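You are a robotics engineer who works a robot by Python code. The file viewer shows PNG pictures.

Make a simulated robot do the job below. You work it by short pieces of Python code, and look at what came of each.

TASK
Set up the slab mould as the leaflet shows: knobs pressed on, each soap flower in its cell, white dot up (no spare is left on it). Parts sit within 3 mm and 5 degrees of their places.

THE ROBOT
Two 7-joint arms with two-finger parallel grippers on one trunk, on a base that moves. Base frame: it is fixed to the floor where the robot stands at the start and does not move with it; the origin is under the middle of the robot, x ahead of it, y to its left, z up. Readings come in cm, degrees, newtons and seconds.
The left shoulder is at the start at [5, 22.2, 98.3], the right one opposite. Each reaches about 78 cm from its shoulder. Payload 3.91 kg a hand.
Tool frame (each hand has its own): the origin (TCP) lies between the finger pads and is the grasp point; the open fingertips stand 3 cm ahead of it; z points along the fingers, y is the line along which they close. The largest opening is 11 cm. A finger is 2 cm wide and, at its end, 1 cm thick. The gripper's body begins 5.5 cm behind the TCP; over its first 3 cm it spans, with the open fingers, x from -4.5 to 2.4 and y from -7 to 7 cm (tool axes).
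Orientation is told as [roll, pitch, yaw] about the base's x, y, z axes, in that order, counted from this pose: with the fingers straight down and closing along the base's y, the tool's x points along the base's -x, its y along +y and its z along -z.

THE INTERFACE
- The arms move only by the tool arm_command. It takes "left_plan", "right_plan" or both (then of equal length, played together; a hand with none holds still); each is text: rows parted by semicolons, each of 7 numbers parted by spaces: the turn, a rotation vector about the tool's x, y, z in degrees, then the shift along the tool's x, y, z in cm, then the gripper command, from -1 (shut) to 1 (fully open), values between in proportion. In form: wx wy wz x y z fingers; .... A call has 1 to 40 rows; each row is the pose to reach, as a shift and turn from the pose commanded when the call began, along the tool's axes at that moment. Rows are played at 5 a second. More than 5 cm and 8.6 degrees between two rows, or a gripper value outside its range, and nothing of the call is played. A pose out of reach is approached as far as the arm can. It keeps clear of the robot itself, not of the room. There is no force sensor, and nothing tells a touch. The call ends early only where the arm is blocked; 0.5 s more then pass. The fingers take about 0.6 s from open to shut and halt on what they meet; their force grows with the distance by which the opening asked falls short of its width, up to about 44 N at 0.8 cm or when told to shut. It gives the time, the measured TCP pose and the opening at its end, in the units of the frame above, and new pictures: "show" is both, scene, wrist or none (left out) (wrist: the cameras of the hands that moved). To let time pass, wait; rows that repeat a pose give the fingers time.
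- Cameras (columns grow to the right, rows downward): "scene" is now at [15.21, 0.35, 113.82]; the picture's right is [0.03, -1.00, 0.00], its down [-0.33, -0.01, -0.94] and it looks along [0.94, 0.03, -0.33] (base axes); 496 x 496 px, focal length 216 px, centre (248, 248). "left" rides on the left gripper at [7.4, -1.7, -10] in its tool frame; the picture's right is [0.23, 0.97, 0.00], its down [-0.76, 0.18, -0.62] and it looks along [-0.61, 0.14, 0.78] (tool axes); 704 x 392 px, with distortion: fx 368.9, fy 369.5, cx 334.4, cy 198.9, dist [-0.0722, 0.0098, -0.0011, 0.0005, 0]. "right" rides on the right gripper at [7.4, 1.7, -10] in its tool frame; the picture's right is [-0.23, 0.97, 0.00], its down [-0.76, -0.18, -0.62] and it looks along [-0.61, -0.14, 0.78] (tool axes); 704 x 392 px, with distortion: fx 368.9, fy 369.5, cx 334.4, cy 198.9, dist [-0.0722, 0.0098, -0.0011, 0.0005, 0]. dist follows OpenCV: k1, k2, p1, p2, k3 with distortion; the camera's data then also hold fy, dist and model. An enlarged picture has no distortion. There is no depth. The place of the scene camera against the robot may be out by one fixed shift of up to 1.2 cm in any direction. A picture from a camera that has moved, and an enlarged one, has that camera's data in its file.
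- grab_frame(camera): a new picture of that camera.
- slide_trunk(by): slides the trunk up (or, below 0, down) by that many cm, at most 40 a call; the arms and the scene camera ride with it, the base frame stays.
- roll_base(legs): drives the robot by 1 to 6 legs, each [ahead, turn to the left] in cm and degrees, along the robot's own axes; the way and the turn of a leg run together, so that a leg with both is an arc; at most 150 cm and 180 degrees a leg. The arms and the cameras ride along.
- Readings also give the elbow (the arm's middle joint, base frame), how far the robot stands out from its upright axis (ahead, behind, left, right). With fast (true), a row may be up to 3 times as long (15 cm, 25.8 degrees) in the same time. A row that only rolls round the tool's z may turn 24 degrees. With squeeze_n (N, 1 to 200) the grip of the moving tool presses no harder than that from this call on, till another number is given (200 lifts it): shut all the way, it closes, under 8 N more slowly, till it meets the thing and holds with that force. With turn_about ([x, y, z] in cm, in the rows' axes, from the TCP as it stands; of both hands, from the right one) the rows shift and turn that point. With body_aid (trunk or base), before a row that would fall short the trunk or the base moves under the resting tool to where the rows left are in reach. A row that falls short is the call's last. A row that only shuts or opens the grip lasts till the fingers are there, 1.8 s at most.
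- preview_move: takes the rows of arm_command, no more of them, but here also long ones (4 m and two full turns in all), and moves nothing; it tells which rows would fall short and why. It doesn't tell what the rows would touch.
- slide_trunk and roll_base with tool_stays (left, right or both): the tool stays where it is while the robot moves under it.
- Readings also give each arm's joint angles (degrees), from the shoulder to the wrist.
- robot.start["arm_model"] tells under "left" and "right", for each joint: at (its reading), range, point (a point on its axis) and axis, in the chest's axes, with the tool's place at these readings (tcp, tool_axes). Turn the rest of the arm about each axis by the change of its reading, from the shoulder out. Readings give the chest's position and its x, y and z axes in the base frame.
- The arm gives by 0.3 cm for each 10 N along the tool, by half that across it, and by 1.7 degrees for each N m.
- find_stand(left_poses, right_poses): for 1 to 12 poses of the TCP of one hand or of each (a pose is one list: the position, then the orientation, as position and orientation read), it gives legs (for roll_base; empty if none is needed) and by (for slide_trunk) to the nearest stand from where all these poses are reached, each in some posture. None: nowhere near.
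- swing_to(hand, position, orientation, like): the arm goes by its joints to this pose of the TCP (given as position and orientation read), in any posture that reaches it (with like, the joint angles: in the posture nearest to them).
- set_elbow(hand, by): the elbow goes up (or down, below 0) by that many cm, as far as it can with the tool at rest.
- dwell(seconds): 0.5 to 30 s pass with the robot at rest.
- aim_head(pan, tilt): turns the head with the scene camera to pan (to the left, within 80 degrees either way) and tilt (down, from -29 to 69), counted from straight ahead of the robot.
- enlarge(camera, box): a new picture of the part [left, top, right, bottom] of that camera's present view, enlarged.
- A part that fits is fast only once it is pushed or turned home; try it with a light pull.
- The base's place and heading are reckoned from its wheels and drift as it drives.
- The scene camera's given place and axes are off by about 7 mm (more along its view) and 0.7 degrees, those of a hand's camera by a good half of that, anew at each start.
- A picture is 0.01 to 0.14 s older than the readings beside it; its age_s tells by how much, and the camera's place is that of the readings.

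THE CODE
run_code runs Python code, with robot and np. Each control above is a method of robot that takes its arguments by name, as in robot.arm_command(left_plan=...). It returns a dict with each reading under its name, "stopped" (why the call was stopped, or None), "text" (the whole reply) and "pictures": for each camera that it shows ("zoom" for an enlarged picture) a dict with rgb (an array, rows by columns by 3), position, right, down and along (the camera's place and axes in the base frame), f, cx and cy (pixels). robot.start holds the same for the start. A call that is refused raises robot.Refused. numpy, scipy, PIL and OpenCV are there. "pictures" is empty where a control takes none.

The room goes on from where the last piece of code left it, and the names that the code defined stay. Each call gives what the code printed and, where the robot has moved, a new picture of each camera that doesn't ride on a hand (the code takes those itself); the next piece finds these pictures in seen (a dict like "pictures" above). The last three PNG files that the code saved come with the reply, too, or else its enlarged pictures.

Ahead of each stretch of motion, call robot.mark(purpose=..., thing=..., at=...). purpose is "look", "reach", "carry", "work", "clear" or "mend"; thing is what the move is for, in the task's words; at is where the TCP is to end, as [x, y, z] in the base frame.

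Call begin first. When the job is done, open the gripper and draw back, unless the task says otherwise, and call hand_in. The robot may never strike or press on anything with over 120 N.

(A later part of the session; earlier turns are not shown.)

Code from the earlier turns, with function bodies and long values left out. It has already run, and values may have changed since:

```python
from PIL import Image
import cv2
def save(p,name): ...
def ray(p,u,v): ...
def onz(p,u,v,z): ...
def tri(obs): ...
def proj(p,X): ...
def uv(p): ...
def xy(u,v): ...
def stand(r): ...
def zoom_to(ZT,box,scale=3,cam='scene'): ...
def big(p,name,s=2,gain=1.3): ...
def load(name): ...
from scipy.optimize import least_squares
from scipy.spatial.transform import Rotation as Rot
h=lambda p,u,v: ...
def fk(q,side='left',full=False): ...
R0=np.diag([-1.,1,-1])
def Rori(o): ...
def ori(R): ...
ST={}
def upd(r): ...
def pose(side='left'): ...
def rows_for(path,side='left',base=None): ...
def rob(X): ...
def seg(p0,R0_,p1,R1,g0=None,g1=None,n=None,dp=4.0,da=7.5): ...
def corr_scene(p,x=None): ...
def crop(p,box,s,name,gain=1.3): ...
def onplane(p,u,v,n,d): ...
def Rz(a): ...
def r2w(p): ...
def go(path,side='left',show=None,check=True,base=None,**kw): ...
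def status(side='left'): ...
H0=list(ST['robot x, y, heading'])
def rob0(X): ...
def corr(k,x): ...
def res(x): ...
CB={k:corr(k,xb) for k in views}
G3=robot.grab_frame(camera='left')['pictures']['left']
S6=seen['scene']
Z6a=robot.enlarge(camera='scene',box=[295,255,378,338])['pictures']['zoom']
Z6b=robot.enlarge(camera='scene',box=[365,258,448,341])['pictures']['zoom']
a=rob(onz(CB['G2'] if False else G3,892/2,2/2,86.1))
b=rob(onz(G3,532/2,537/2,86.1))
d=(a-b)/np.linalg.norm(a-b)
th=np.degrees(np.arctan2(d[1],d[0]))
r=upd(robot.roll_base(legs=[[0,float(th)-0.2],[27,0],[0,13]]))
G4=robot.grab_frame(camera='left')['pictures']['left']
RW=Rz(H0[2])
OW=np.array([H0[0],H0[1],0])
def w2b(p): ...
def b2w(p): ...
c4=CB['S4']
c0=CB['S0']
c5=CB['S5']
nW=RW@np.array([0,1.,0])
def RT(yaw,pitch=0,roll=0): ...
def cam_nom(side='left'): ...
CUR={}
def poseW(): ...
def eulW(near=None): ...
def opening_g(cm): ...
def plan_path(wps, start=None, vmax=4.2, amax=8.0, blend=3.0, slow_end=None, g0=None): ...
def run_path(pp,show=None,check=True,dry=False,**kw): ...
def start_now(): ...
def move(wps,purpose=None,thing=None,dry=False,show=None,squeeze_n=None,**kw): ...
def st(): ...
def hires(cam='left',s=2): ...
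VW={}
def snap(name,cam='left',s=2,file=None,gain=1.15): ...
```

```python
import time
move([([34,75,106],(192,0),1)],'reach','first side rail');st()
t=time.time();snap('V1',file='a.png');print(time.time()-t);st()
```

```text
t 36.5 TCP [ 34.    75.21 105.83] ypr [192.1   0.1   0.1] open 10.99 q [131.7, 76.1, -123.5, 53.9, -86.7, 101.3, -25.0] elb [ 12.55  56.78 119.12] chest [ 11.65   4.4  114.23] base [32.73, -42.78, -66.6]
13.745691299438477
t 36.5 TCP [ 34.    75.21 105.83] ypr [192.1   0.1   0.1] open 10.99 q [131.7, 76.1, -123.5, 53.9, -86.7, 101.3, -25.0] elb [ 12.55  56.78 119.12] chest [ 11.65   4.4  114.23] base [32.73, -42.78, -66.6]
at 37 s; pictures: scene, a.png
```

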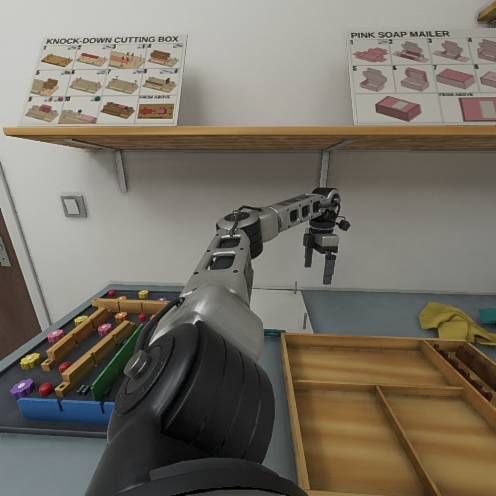

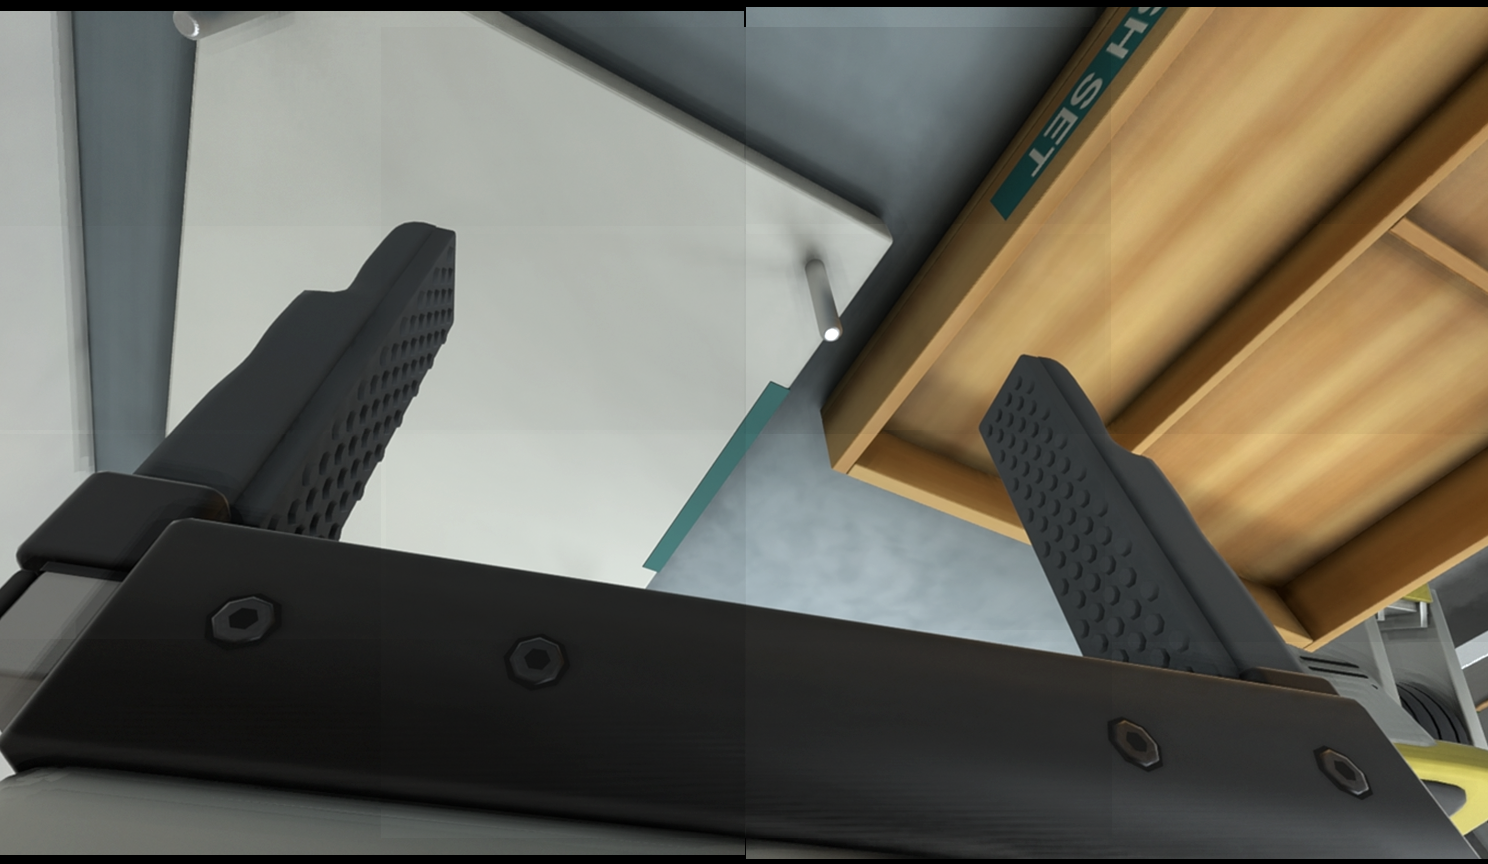

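```python
def hires(cam='left',s=2,tiles=None):
    raw=robot.grab_frame(camera=cam);upd(raw);raw=raw['pictures'][cam]
    H,W=raw['rgb'].shape[:2];f=raw['f']*s;pad=20*s
    cx,cy=raw['cx']*s+pad,raw['cy']*s+pad;WW,HH=int(W*s+2*pad),int(H*s+2*pad)
    acc=np.zeros((HH,WW,3),np.float32);ms=np.zeros((HH,WW),np.float32)
    for box in tiles or ([0,0,370,206],[334,0,704,206],[0,150,370,356],[334,150,704,356]):
        z=robot.enlarge(camera=cam,box=box)['pictures']['zoom']
        k=f/z['f'];ky=f/z.get('fy',z['f']);M=np.array([[k,0,(cx-0.5)-k*(z['cx']-0.5)],[0,ky,(cy-0.5)-ky*(z['cy']-0.5)]])
        hh_,ww_=z['rgb'].shape[:2]
        m=np.minimum(np.minimum(np.arange(hh_),np.arange(hh_)[::-1])[:,None],np.minimum(np.arange(ww_),np.arange(ww_)[::-1])[None,:]).astype(np.float32)
        m=cv2.warpAffine(np.clip(m-1,0,60),M,(WW,HH),flags=cv2.INTER_LINEAR)
        acc+=cv2.warpAffine(z['rgb'].astype(np.float32),M,(WW,HH),flags=cv2.INTER_CUBIC,borderMode=cv2.BORDER_REPLICATE)*m[...,None];ms+=m
    return dict(rgb=np.clip(acc/np.maximum(ms,1e-3)[...,None],0,255).astype(np.uint8),valid=ms>0.5,f=f,cx=cx,cy=cy,cam=cam,
             position=b2w(raw['position']),right=RW.T@raw['right'],down=RW.T@raw['down'],along=RW.T@raw['along'],tcp=poseW(),st=dict(ST),raw=raw['rgb'],rawp=raw)
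g5=opening_g(5.0)
move([([24,81,106],(240,18),0.4)],'reach','first side rail');st();snap('V2',file='a.png')
move([([7,79,104],(268,20),g5)],'reach','first side rail');st();snap('V3',file='b.png')
```

```text
t 38.8 TCP [ 23.98  81.16 106.08] ypr [240.2  18.2   0.1] open 7.68 q [141.9, 98.4, -109.5, 68.4, -114.1, 98.9, 13.0] elb [  4.15  55.92 111.57] chest [ 11.65   4.4  114.23] base [32.73, -42.78, -66.6]
t 40.7 TCP [  7.02  79.04 103.99] ypr [268.1  20.    0.2] open 4.97 q [119.2, 120.4, -81.6, 83.5, -121.4, 103.3, 27.7] elb [ -5.81  50.8  107.88] chest [ 11.71   4.29 113.99] base [32.73, -42.78, -66.6]
at 41 s; pictures: scene, a.png, b.png
```

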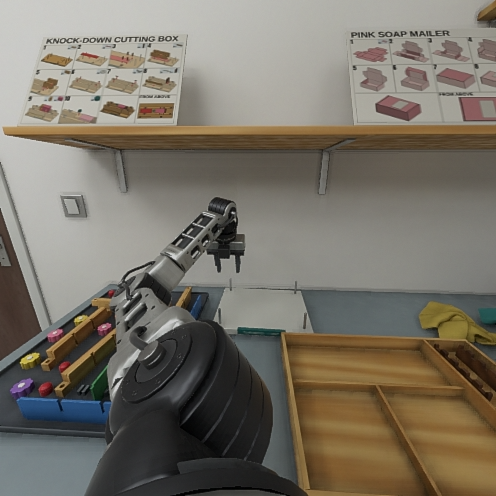

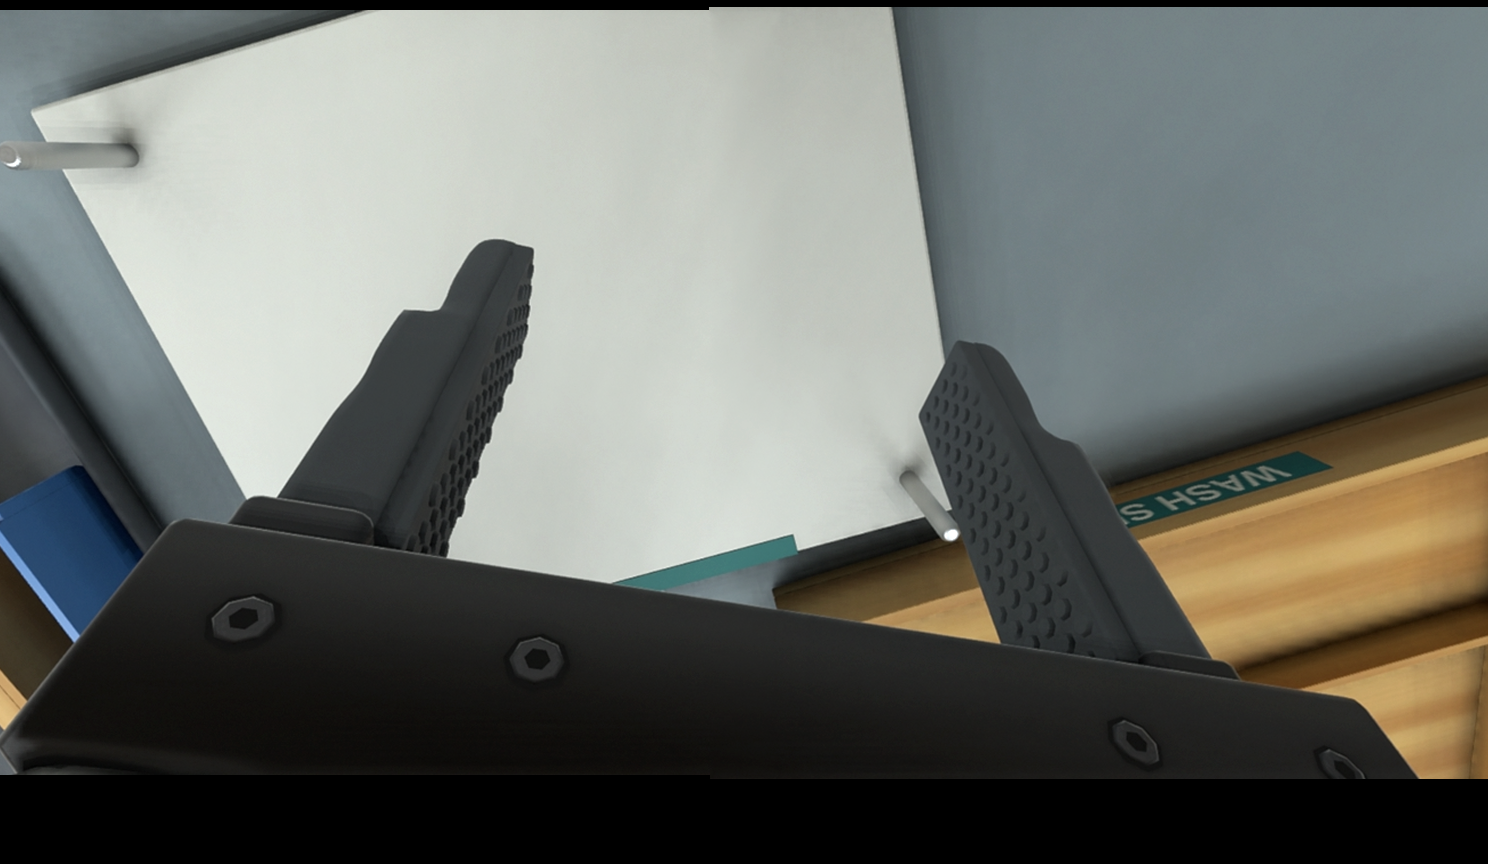

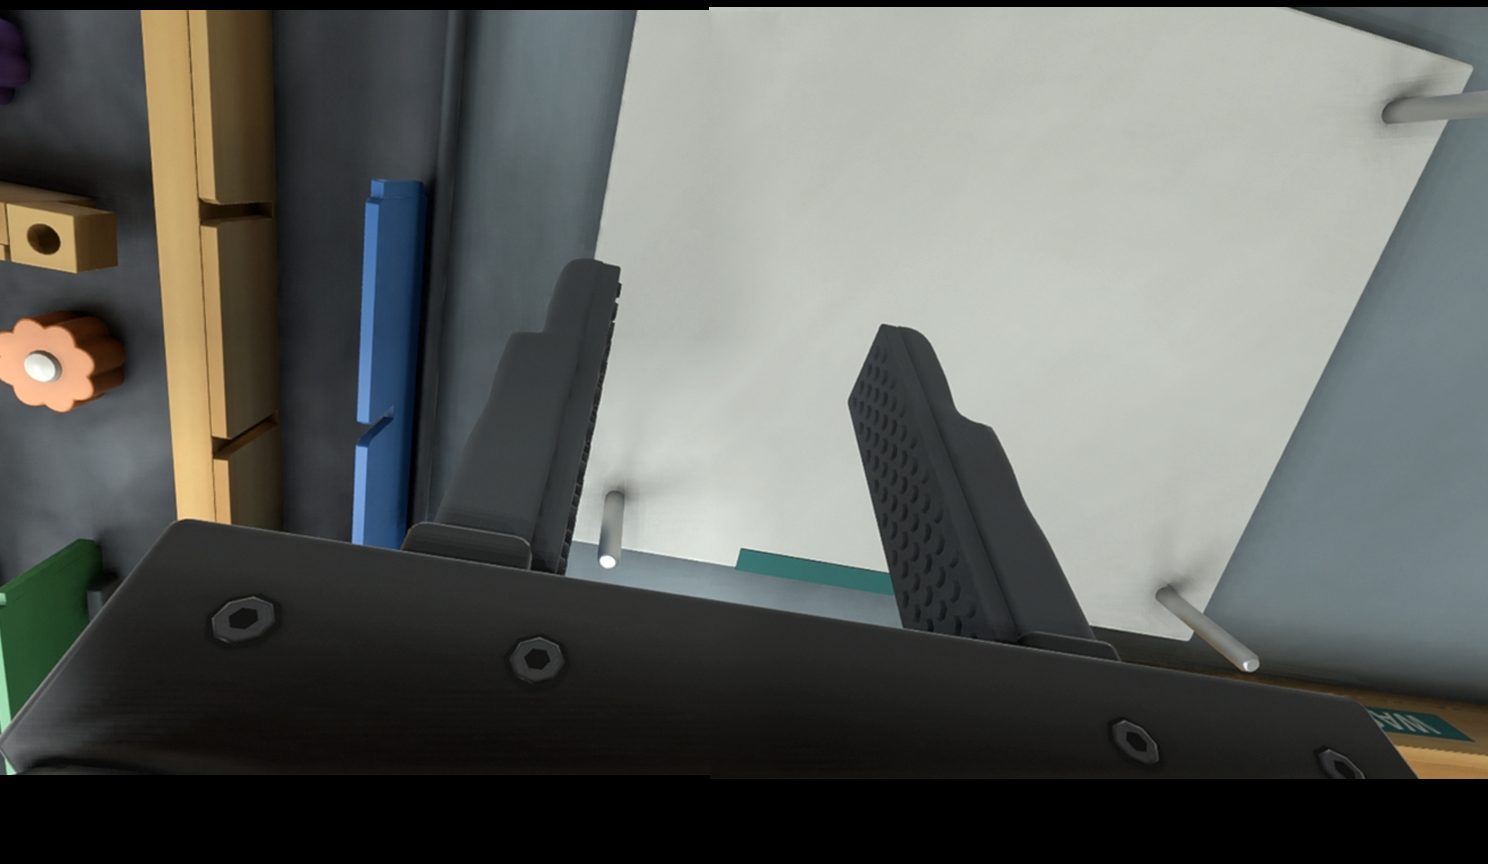

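```python
def szoom(name,box,file=None,s=2,gain=1.3):
    z=robot.enlarge(camera='scene',box=box)['pictures']['zoom']
    d=dict(rgb=z['rgb'],f=z['f'],cx=z['cx'],cy=z['cy'],cam='scene',position=b2w(z['position']),right=RW.T@z['right'],down=RW.T@z['down'],along=RW.T@z['along'],st=dict(ST),tcp=poseW())
    VW[name]=d
    if file: big(d,file,s,gain)
    return d
szoom('SA1',[205,262,288,345]);szoom('SA2',[245,262,328,345]);szoom('SA3',[190,200,273,283])
move([([-20,72,105],(270,16),g5)],'reach','first side rail');st();snap('V4',file='a.png')
move([([-32.3,63.0,100],(270,0),g5)],'reach','first side rail');st();snap('V5',file='b.png')
```

```text
t 42.9 TCP [-19.93  72.07 104.96] ypr [270.1  16.2   0.1] open 4.97 q [100.9, 143.0, -62.0, 65.3, -112.2, 100.6, -7.5] elb [-14.29  41.05 111.02] chest [ 11.65   4.34 114.54] base [32.73, -42.78, -66.6]
t 44.5 TCP [-32.2   63.12 100.  ] ypr [269.9   0.1   0.1] open 4.97 q [93.1, 144.5, -68.0, 35.9, -110.9, 101.5, -33.8] elb [-15.05  40.73 114.  ] chest [ 11.65   4.35 114.54] base [32.73, -42.78, -66.6]
at 44 s; pictures: scene, a.png, b.png
```

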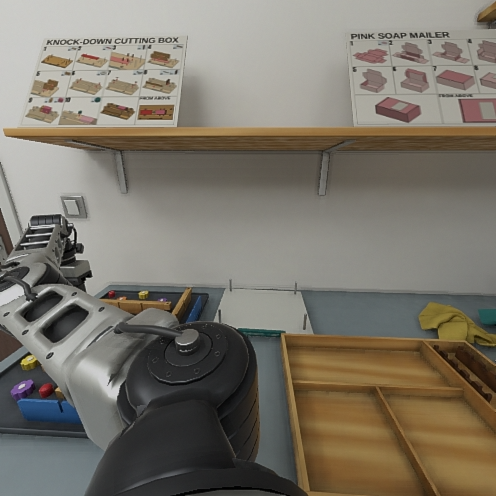

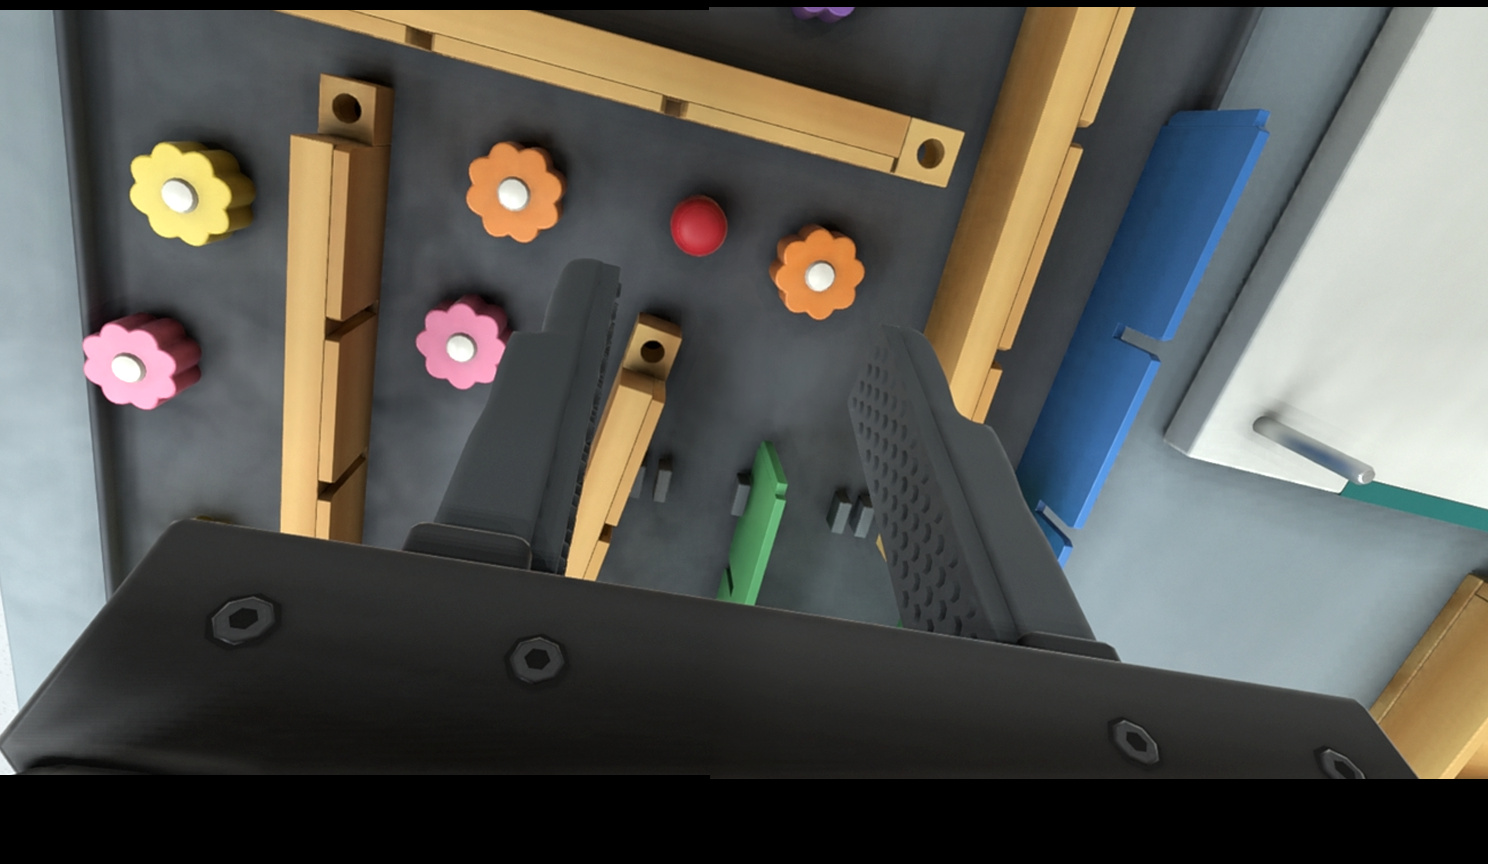

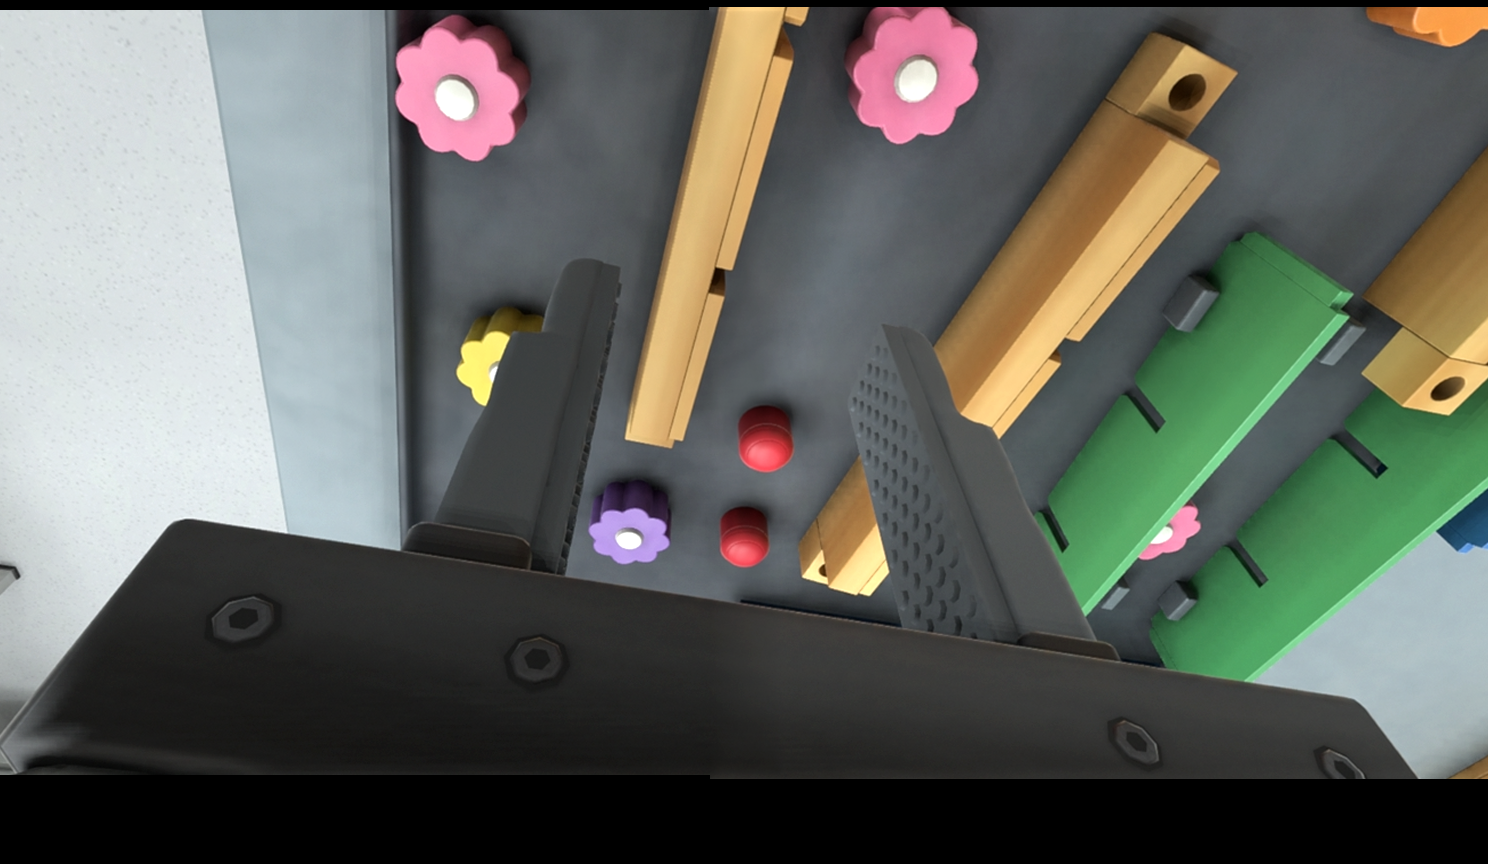

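```python
def blob(name,u,v,kind,rad=34):
    im=VW[name]['rgb'];x0,y0=int(max(0,u-rad)),int(max(0,v-rad));c=im[y0:int(v+rad),x0:int(u+rad)].astype(np.float32)
    if kind=='dot':
        sat=(c.max(2)-c.min(2))/(c.max(2)+1);ring=np.percentile(sat,70);m=(sat<0.55*ring)
    else:
        g=c.sum(2);top=np.percentile(g,75);m=g<0.68*top
    n,lab=cv2.connectedComponents(m.astype(np.uint8));l=lab[int(v-y0),int(u-x0)]
    if l==0: return u,v,0
    cs,_=cv2.findContours((lab==l).astype(np.uint8),cv2.RETR_EXTERNAL,cv2.CHAIN_APPROX_NONE);e=cv2.fitEllipse(cs[0])
    return x0+e[0][0]+0.5,y0+e[0][1]+0.5,e[1]
OB={}
for nm,kind,l in [('orange2','dot',[('V3',40,367),('V4',820,276)]),('yellow2','dot',[('V4',177,196)]),('pink1','dot',[('V4',127,368),('V5',455,98)]),('orange1','dot',[('V4',513,194)]),('pink2','dot',[('V4',460,348),('V5',917,80)]),('purple2','dot',[('V5',628,539)]),
                  ('L1right','hole',[('V3',43,239),('V4',930,153)]),('S1back','hole',[('V4',346,108)]),('S2back','hole',[('V4',652,351),('V5',1186,92)]),('L2front','hole',[('V5',1447,389)])]:
    OB[nm]=[]
    for k,u,v in l:
        a=blob(k,u,v,kind);print(nm,k,np.round(a[:2],1),np.round(a[2],1));OB[nm].append((k,a[0],a[1],0.4))
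def sheet(items,name='a.png',rad=32,s=6,cols=4,gain=1.2):
    tiles=[]
    for k,u,v in items:
        im=VW[k]['rgb'];M=np.array([[s,0,s*(rad-u)+(s-1)/2],[0,s,s*(rad-v)+(s-1)/2]],float)
        t=cv2.warpAffine(np.clip(im*gain,0,255).astype(np.uint8),M,(2*rad*s,2*rad*s),flags=cv2.INTER_CUBIC)
        c=rad*s
        for a,b in(((c-20,c),(c-5,c)),((c+5,c),(c+20,c)),((c,c-20),(c,c-5)),((c,c+5),(c,c+20))):cv2.line(t,a,b,(255,0,0),1)
        cv2.putText(t,f'{k} {u:.0f},{v:.0f}',(4,16),0,0.55,(0,0,255),2);tiles.append(t)
    while len(tiles)%cols:tiles.append(np.zeros_like(tiles[0]))
    Image.fromarray(np.vstack([np.hstack(tiles[i:i+cols]) for i in range(0,len(tiles),cols)])).save(name)
sheet([('V1',832,334),('V1',815,266),('V1',187,24),('V2',8,157),('V2',127,155),('V2',950,535),('V2',908,477),('V3',608,561),('V3',615,497),('V3',1250,664),('V3',1164,594),('V3',1394,112),('V4',1366,474),('V4',1265,427),('V4',177,196),('V5',1186,92)])
```

```text
orange2 V3 [ 41.5 368.1] [25. 37.]
orange2 V4 [819.8 276.6] [28.4 29.7]
yellow2 V4 [178.7 196.6] [27.5 38. ]
pink1 V4 [127.5 369.1] [23.5 34.3]
pink1 V5 [456.2  98.7] [37.6 48. ]
orange1 V4 [513.3 194.8] [29.4 33.9]
pink2 V4 [461.  348.5] [25.5 30.3]
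pink2 V5 [915.9  79.7] [40.5 46.5]
purple2 V5 [629.  538.8] [19.6 27.4]
L1right V3 [ 43.8 239.3] [27.1 35.5]
L1right V4 [930.5 153.8] [25.7 29.9]
S1back V4 [346.1 107.7] [71.8 75.7]
S2back V4 [658.3 352.8] [62.  73.9]
S2back V5 [1181.   102.8] [37.5 64.3]
L2front V5 [1447.3  388.9] [17.7 36. ]
at 44 s; pictures: a.png
```

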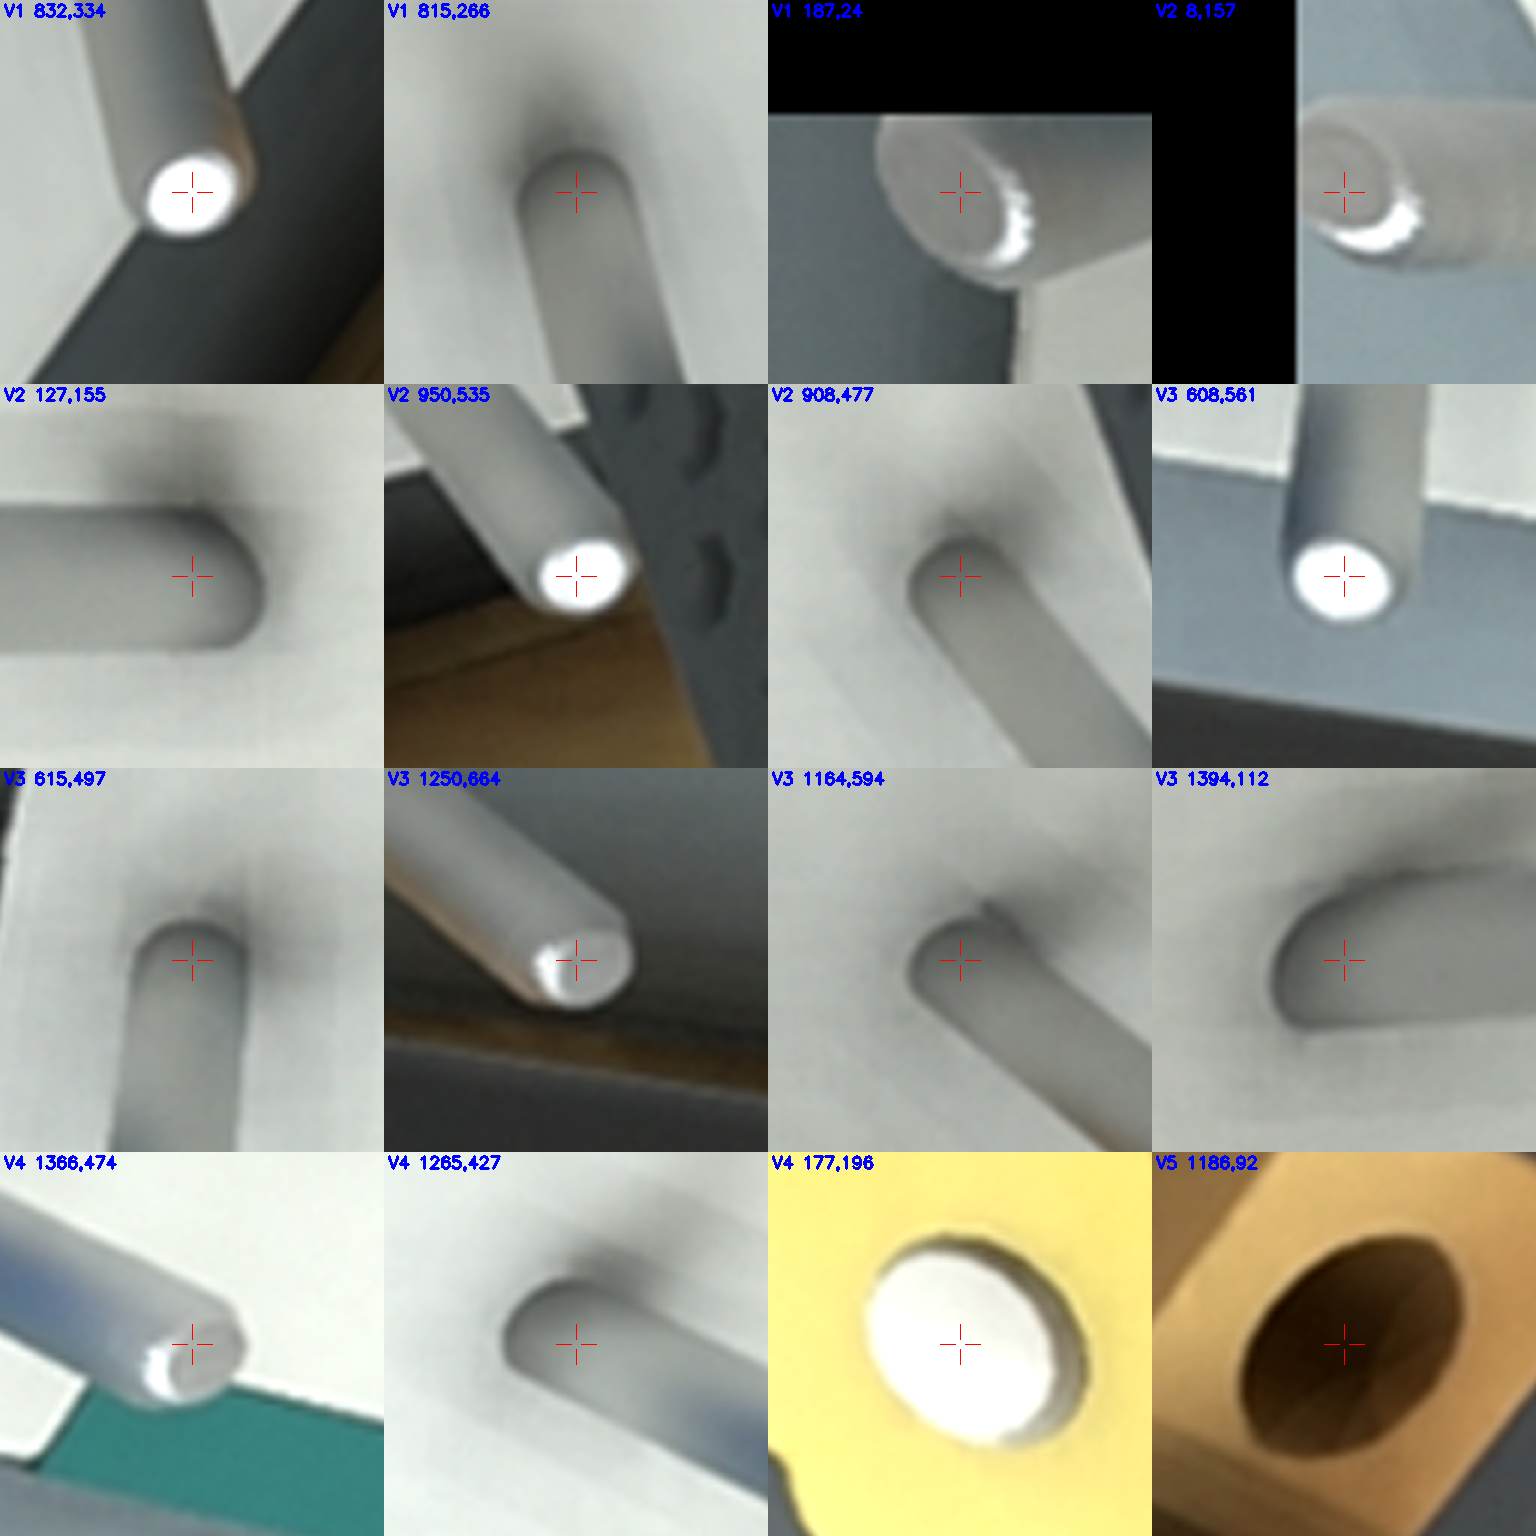

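```python
def camc(v,ce,dv=None):
    p=dict(v);R=np.stack([p['right'],p['down'],p['along']],1);pos=np.array(p['position'],float)
    pos=pos+R@ce[:3];R=R@Rot.from_rotvec(np.radians(ce[3:6])).as_matrix()
    if dv is not None:
        c=v['tcp'][0] if v['cam']!='scene' else pos
        Rd=Rot.from_rotvec(np.radians(dv[3:6])).as_matrix();pos=c+Rd@(pos-c)+dv[:3];R=Rd@R
    p['position']=pos;p['right'],p['down'],p['along']=R.T
    return p
OB={
'orange2':[('V3',41.8,367.0),('V4',819.8,276.4)],'yellow2':[('V4',180,195.5)],'pink1':[('V4',128.8,368),('V5',457,97.6)],'orange1':[('V4',513.3,194.5)],'pink2':[('V4',461,348),('V5',915.9,79)],'purple2':[('V5',629,538)],
'L1right':[('V3',43.8,238.8),('V4',930.5,153.8)],'S1back':[('V4',346.5,108)],'S2back':[('V4',652.3,351.3),('V5',1187.5,92.5)],'L2front':[('V5',1447.3,388.9)],
'FRtop':[('V1',831.9,334.4),('V2',951,534.8),('V3',1251.5,665)],'FRfoot':[('V1',815,268),('V2',908,478.8),('V3',1164.3,595.3)],
'BRtop':[('V1',184,22.5)],'BRfoot':[('V3',1394.3,111.5)],'BLtop':[('V2',8,154.5)],'BLfoot':[('V2',127.5,155.5)],
'FLtop':[('V3',607.7,561.8),('V4',1368,475.5)],'FLfoot':[('V3',614.8,499),('V4',1264.5,425.7)],
'labR':[('V1',771,381),('V2',794,534)],'labL':[('V1',643,567),('V3',741,549),('V4',1353,482)],
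'cFR':[('V1',892,240),('V3',1191,640)]}
vn=['V1','V2','V3','V4','V5'];free=[n for n in OB if n[:2] not in('FR','FL','BR','BL')]
def mould_pts(m):
    x,y,th,a,b,z0,z1=m;out={}
    for n,(i,j) in dict(FL=(-1,-1),FR=(1,-1),BL=(-1,1),BR=(1,1)).items():
        q=Rz(th)@np.array([i*a,j*b,0])+[x,y,0];out[n+'foot']=q+[0,0,z0];out[n+'top']=q+[0,0,z1]
    return out
def res(x,sp=(0.04,0.06),split=False):
    ce=x[:6];m=x[6:13];dv=x[13:13+6*len(vn)].reshape(-1,6);X=dict(zip(free,x[13+6*len(vn):].reshape(-1,3)));X.update(mould_pts(m))
    cams={k:camc(VW[k],ce,dv[i]) for i,k in enumerate(vn)}
    out=[ce/[.3,.3,.4,.35,.35,.35],(dv/([sp[0]]*3+[sp[1]]*3)).ravel()];rr={}
    for n,l in OB.items():
        for k,u,v in l: e=proj(cams[k],X[n])[0]-[u,v];out.append(e/0.7);rr[n,k]=e
    for g in (['orange1','orange2','pink1','pink2','yellow2','purple2'],['S1back','S2back'],['L1right','L2front'],['labL','labR']):
        z=np.array([X[n][2] for n in g]);out.append((z-z.mean())/0.01)
    return (rr,X,dv) if split else np.concatenate(out)
x0=np.r_[np.zeros(6),18.1,79.6,-2,12.4,10.2,88.37,93.5,np.zeros(6*len(vn)),np.concatenate([onz(VW[OB[n][0][0]],*OB[n][0][1:3],90.6 if n[0]=='L' else 88.5) for n in free])]
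s=least_squares(res,x0);rr,X,dv=res(s.x,split=True);C=np.sqrt(np.diag(np.linalg.inv(s.jac.T@s.jac)))
np.set_printoptions(precision=3)
print('ce',s.x[:6],C[:6]);print('mould',s.x[6:13],C[6:13]);print(dv);print('chi2',np.sum(s.fun**2),len(s.fun)-len(s.x))
for n in X:print(n,X[n],[np.round(rr[n,k],1) for k,_,_ in OB[n]])
CE=s.x[:6].copy();MO=s.x[6:13].copy();XP=X
```

```text
ce [-0.423  0.017  0.01  -0.113 -0.068 -0.101] [0.123 0.148 0.183 0.088 0.078 0.106]
mould [18.507 80.113 -2.373 12.513 10.278 88.509 93.634] [0.093 0.1   0.115 0.03  0.026 0.248 0.242]
[[-0.028  0.042 -0.082  0.013  0.006 -0.01 ]
 [ 0.06  -0.038  0.07  -0.043 -0.026 -0.008]
 [-0.02  -0.015 -0.012 -0.01   0.006 -0.009]
 [-0.033  0.009  0.021  0.036  0.031 -0.007]
 [ 0.021  0.002  0.003 -0.001 -0.001  0.033]]
chi2 64.01025224705342 38
orange2 [-15.091  72.459  88.571] [array([ 0.1, -0.1]), array([-0.1,  0. ])]
yellow2 [-37.788  70.444  88.57 ] [array([ 0., -0.])]
pink1 [-39.858  63.665  88.57 ] [array([-0. , -0.5]), array([0. , 0.3])]
orange1 [-26.66   72.938  88.57 ] [array([ 0., -0.])]
pink2 [-27.921  66.924  88.57 ] [array([-0.3, -0.1]), array([0.2, 0.1])]
purple2 [-32.568  47.817  88.57 ] [array([-0., -0.])]
L1right [-13.104  77.438  90.684] [array([0. , 0.2]), array([-0. , -0.2])]
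S1back [-32.366  74.516  88.677] [array([ 0., -0.])]
S2back [-20.732  68.29   88.677] [array([0.1, 0.6]), array([-0. , -0.4])]
L2front [-8.583 62.62  90.684] [array([-0., -0.])]
labR [25.037 68.345 88.5  ] [array([-0.5, -0.4]), array([0.2, 0.7])]
labL [11.11  68.793 88.501] [array([0.6, 0. ]), array([-0.1,  1.7]), array([ 0.1, -2.3])]
cFR [32.908 67.184 88.465] [array([-0.1, -0.1]), array([-0. ,  0.2])]
FLfoot [ 5.579 70.362 88.509] [array([-0.4, -0.2]), array([-0.9, -0.2])]
FLtop [ 5.579 70.362 93.634] [array([ 0.3, -1. ]), array([0.7, 2.2])]
FRfoot [30.584 69.326 88.509] [array([-0.5,  0.4]), array([0.1, 0.6]), array([-0.4, -0.5])]
FRtop [30.584 69.326 93.634] [array([-0.8, -0.4]), array([ 0.8, -0.2]), array([-0.1,  0.2])]
BLfoot [ 6.43  90.9   88.509] [array([-0.9, -0.6])]
BLtop [ 6.43  90.9   93.634] [array([0.5, 0.2])]
BRfoot [31.435 89.864 88.509] [array([ 0.2, -0.2])]
BRtop [31.435 89.864 93.634] [array([ 0.6, -0.1])]
at 44 s; pictures: none, as the robot has not moved
```

```python
CV={k:camc(VW[k],CE,dv[i]) for i,k in enumerate(vn)}
def cropv(k,box,s,name,gain=1.15,grid=20):
    im=np.clip(VW[k]['rgb'].astype(float)*gain,0,255).astype(np.uint8)
    t=np.array(Image.fromarray(im).crop(box).resize(((box[2]-box[0])*s,(box[3]-box[1])*s),Image.BICUBIC))
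    for x in range(-(-box[0]//grid)*grid,box[2],grid):
        cv2.line(t,((x-box[0])*s,0),((x-box[0])*s,10),(255,0,0),1)
        if x%(2*grid)==0:cv2.putText(t,str(x),((x-box[0])*s-14,24),0,0.45,(255,0,0),1)
    for y in range(-(-box[1]//grid)*grid,box[3],grid):
        cv2.line(t,(0,(y-box[1])*s),(10,(y-box[1])*s),(255,0,0),1)
        if y%(2*grid)==0:cv2.putText(t,str(y),(12,(y-box[1])*s+4),0,0.45,(255,0,0),1)
    Image.fromarray(t).save(name)
cropv('V4',(260,60,440,360),4,'a.png');cropv('V4',(640,60,1000,220),4,'b.png');cropv('V4',(1080,90,1300,400),4,'c.png')
```

```text
at 44 s; pictures: a.png, b.png, c.png
```

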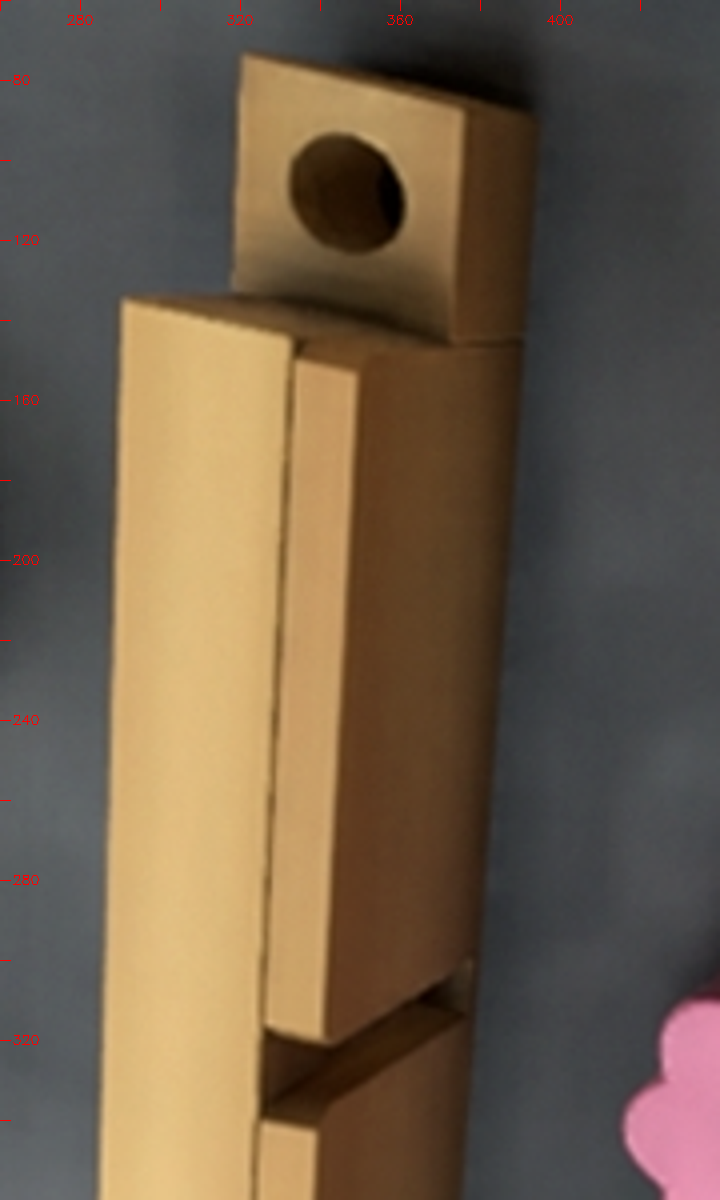

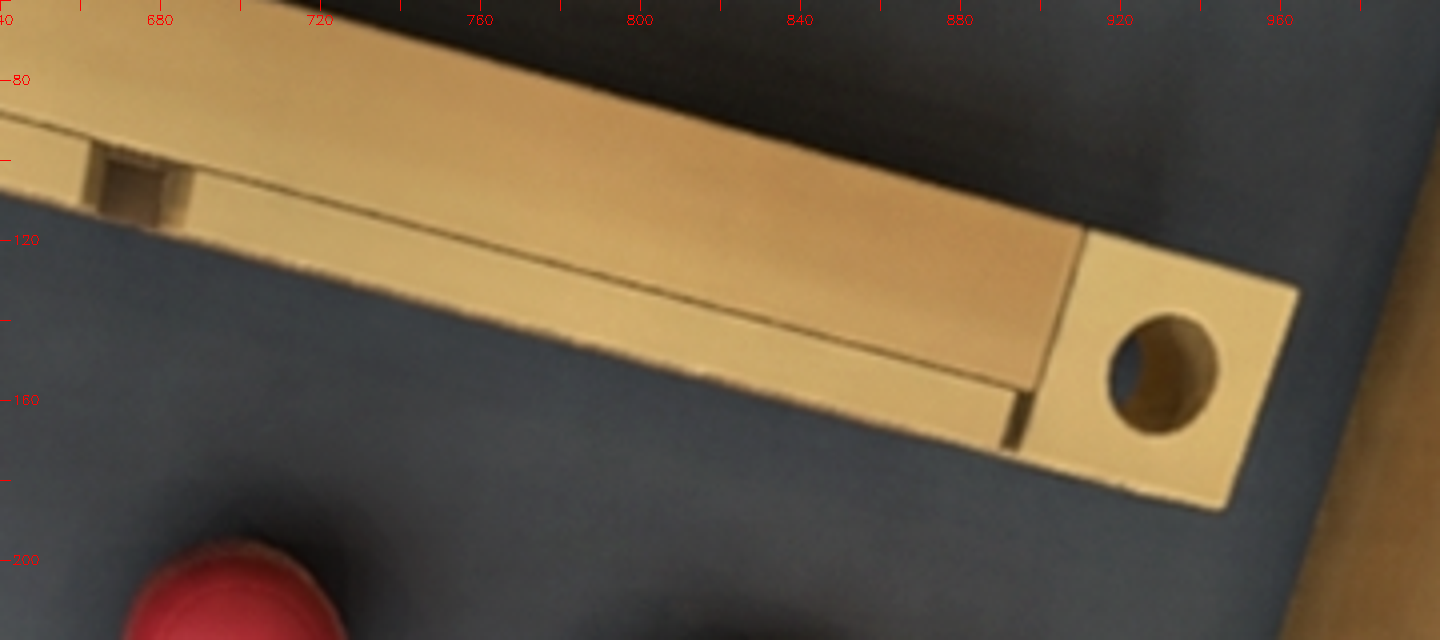

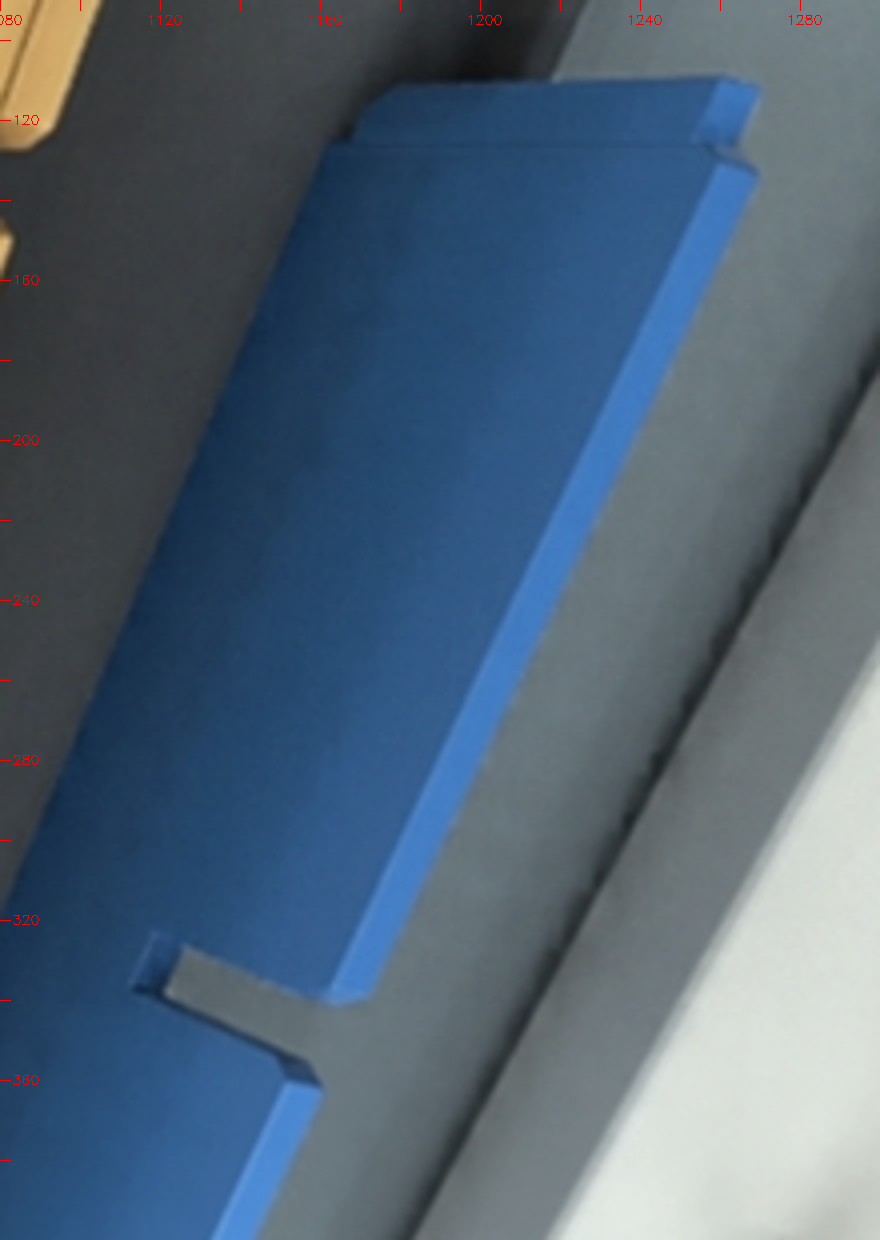

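```python
c=CV['V4']
def A(box,s,pts,z,c=c):
    for n,(u,v) in pts.items(): print('  ',n,onz(c,box[0]+u/s,box[1]+v/s,z))
print('S1 tongue');A((260,60),4,dict(a=(244,54),b=(465,108),c=(452,341),hl=(289,180),hr=(406,205),ht=(340,132),hb=(355,253)),88.68)
print('S1 top');A((260,60),4,dict(a=(123,297),b=(293,337),c=(297,356),d=(358,371),g1=(326,1038),g2=(317,1127),e=(100,1190)),90.68)
print('S1 bottom');A((260,60),4,dict(a=(537,120),b=(524,340)),86.68)
print('S1 other groove');A((0,0),1,dict(g1=(333,484),g2=(331,503)),90.68)
print('L1');A((640,60),4,dict(a=(1300,289),b=(1225,511),c=(1089,226),d=(1018,452),e=(1003,447),g1=(82,206),g2=(181,233),s=(92,139),hl=(1107,375),hr=(1219,372),ht=(1168,313),hb=(1158,436)),90.68)
A((0,0),1,dict(g3=(405,43),g4=(430,51)),90.68)
print('blue top');A((1080,90),4,dict(a=(718,162),b=(759,174),c=(330,988),d=(372,996),e=(285,1078),f=(323,1088)),91.15)
o=np.array([-1.0,0,0])
for n,(u,v) in dict(tl=(718,162),tabtop=(722,75),tabtop2=(695,143),tabbot=(398,85),tabbot2=(352,143),bot=(325,148),slot1=(155,932),slot2=(132,988),ch=(278,1058)).items():
    x=onz(c,1080+718/4,90+162/4,91.15)[0];print(n,onplane(c,1080+u/4,90+v/4,np.array([1.,0,0]),x))
print(tri([(CV['V4'],1080+718/4,90+162/4),(CV['V3'],366,203)]),tri([(CV['V4'],1080+330/4,90+988/4),(CV['V3'],358,420)]),tri([(CV['V4'],1080+285/4,90+1078/4),(CV['V3'],357,445)]))
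```

```text
S1 tongue
   a [-33.204  75.394  88.68 ]
   b [-31.448  75.383  88.68 ]
   c [-31.458  73.534  88.68 ]
   hl [-32.822  74.511  88.68 ]
   hr [-31.882  74.528  88.68 ]
   ht [-32.43   74.973  88.68 ]
   hb [-32.275  74.059  88.68 ]
S1 top
   a [-33.254  73.506  90.68 ]
   b [-31.978  73.494  90.68 ]
   c [-31.943  73.358  90.68 ]
   d [-31.479  73.349  90.68 ]
   g1 [-31.526  67.831  90.68 ]
   g2 [-31.572  67.014  90.68 ]
   e [-33.362  66.061  90.68 ]
S1 bottom
   a [-31.509  75.359  86.68 ]
   b [-31.509  73.485  86.68 ]
S1 other groove
   g1 [-31.603  61.365  90.68 ]
   g2 [-31.65   60.533  90.68 ]
L1
   a [-12.193  78.317  90.68 ]
   b [-12.209  76.534  90.68 ]
   c [-14.075  78.379  90.68 ]
   d [-14.097  76.596  90.68 ]
   e [-14.234  76.606  90.68 ]
   g1 [-22.09   76.711  90.68 ]
   g2 [-21.279  76.692  90.68 ]
   s [-22.108  77.204  90.68 ]
   hl [-13.556  77.334  90.68 ]
   hr [-12.638  77.563  90.68 ]
   ht [-13.213  77.9    90.68 ]
   hb [-12.974  76.975  90.68 ]
   g3 [-30.003  76.862  90.68 ]
   g4 [-29.26   76.812  90.68 ]
blue top
   a [-2.676 80.523 91.15 ]
   b [-2.282 80.518 91.15 ]
   c [-2.688 73.354 91.15 ]
   d [-2.259 73.367 91.15 ]
   e [-2.715 72.473 91.15 ]
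   f [-2.31  72.458 91.15 ]
tl [-2.676 80.523 91.15 ]
tabtop [-2.676 81.205 90.742]
tabtop2 [-2.676 80.671 90.794]
tabbot [-2.676 81.198 86.582]
tabbot2 [-2.676 80.671 86.257]
bot [-2.676 80.624 85.867]
slot1 [-2.676 73.198 88.44 ]
slot2 [-2.676 72.616 88.466]
ch [-2.676 72.601 90.895]
(array([-3.207, 80.385, 91.851]), [0.02, 0.02]) (array([-3.213, 73.424, 91.843]), [0.01, 0.01]) (array([-3.222, 72.549, 91.831]), [0.03, 0.03])
at 44 s; pictures: none, as the robot has not moved
```

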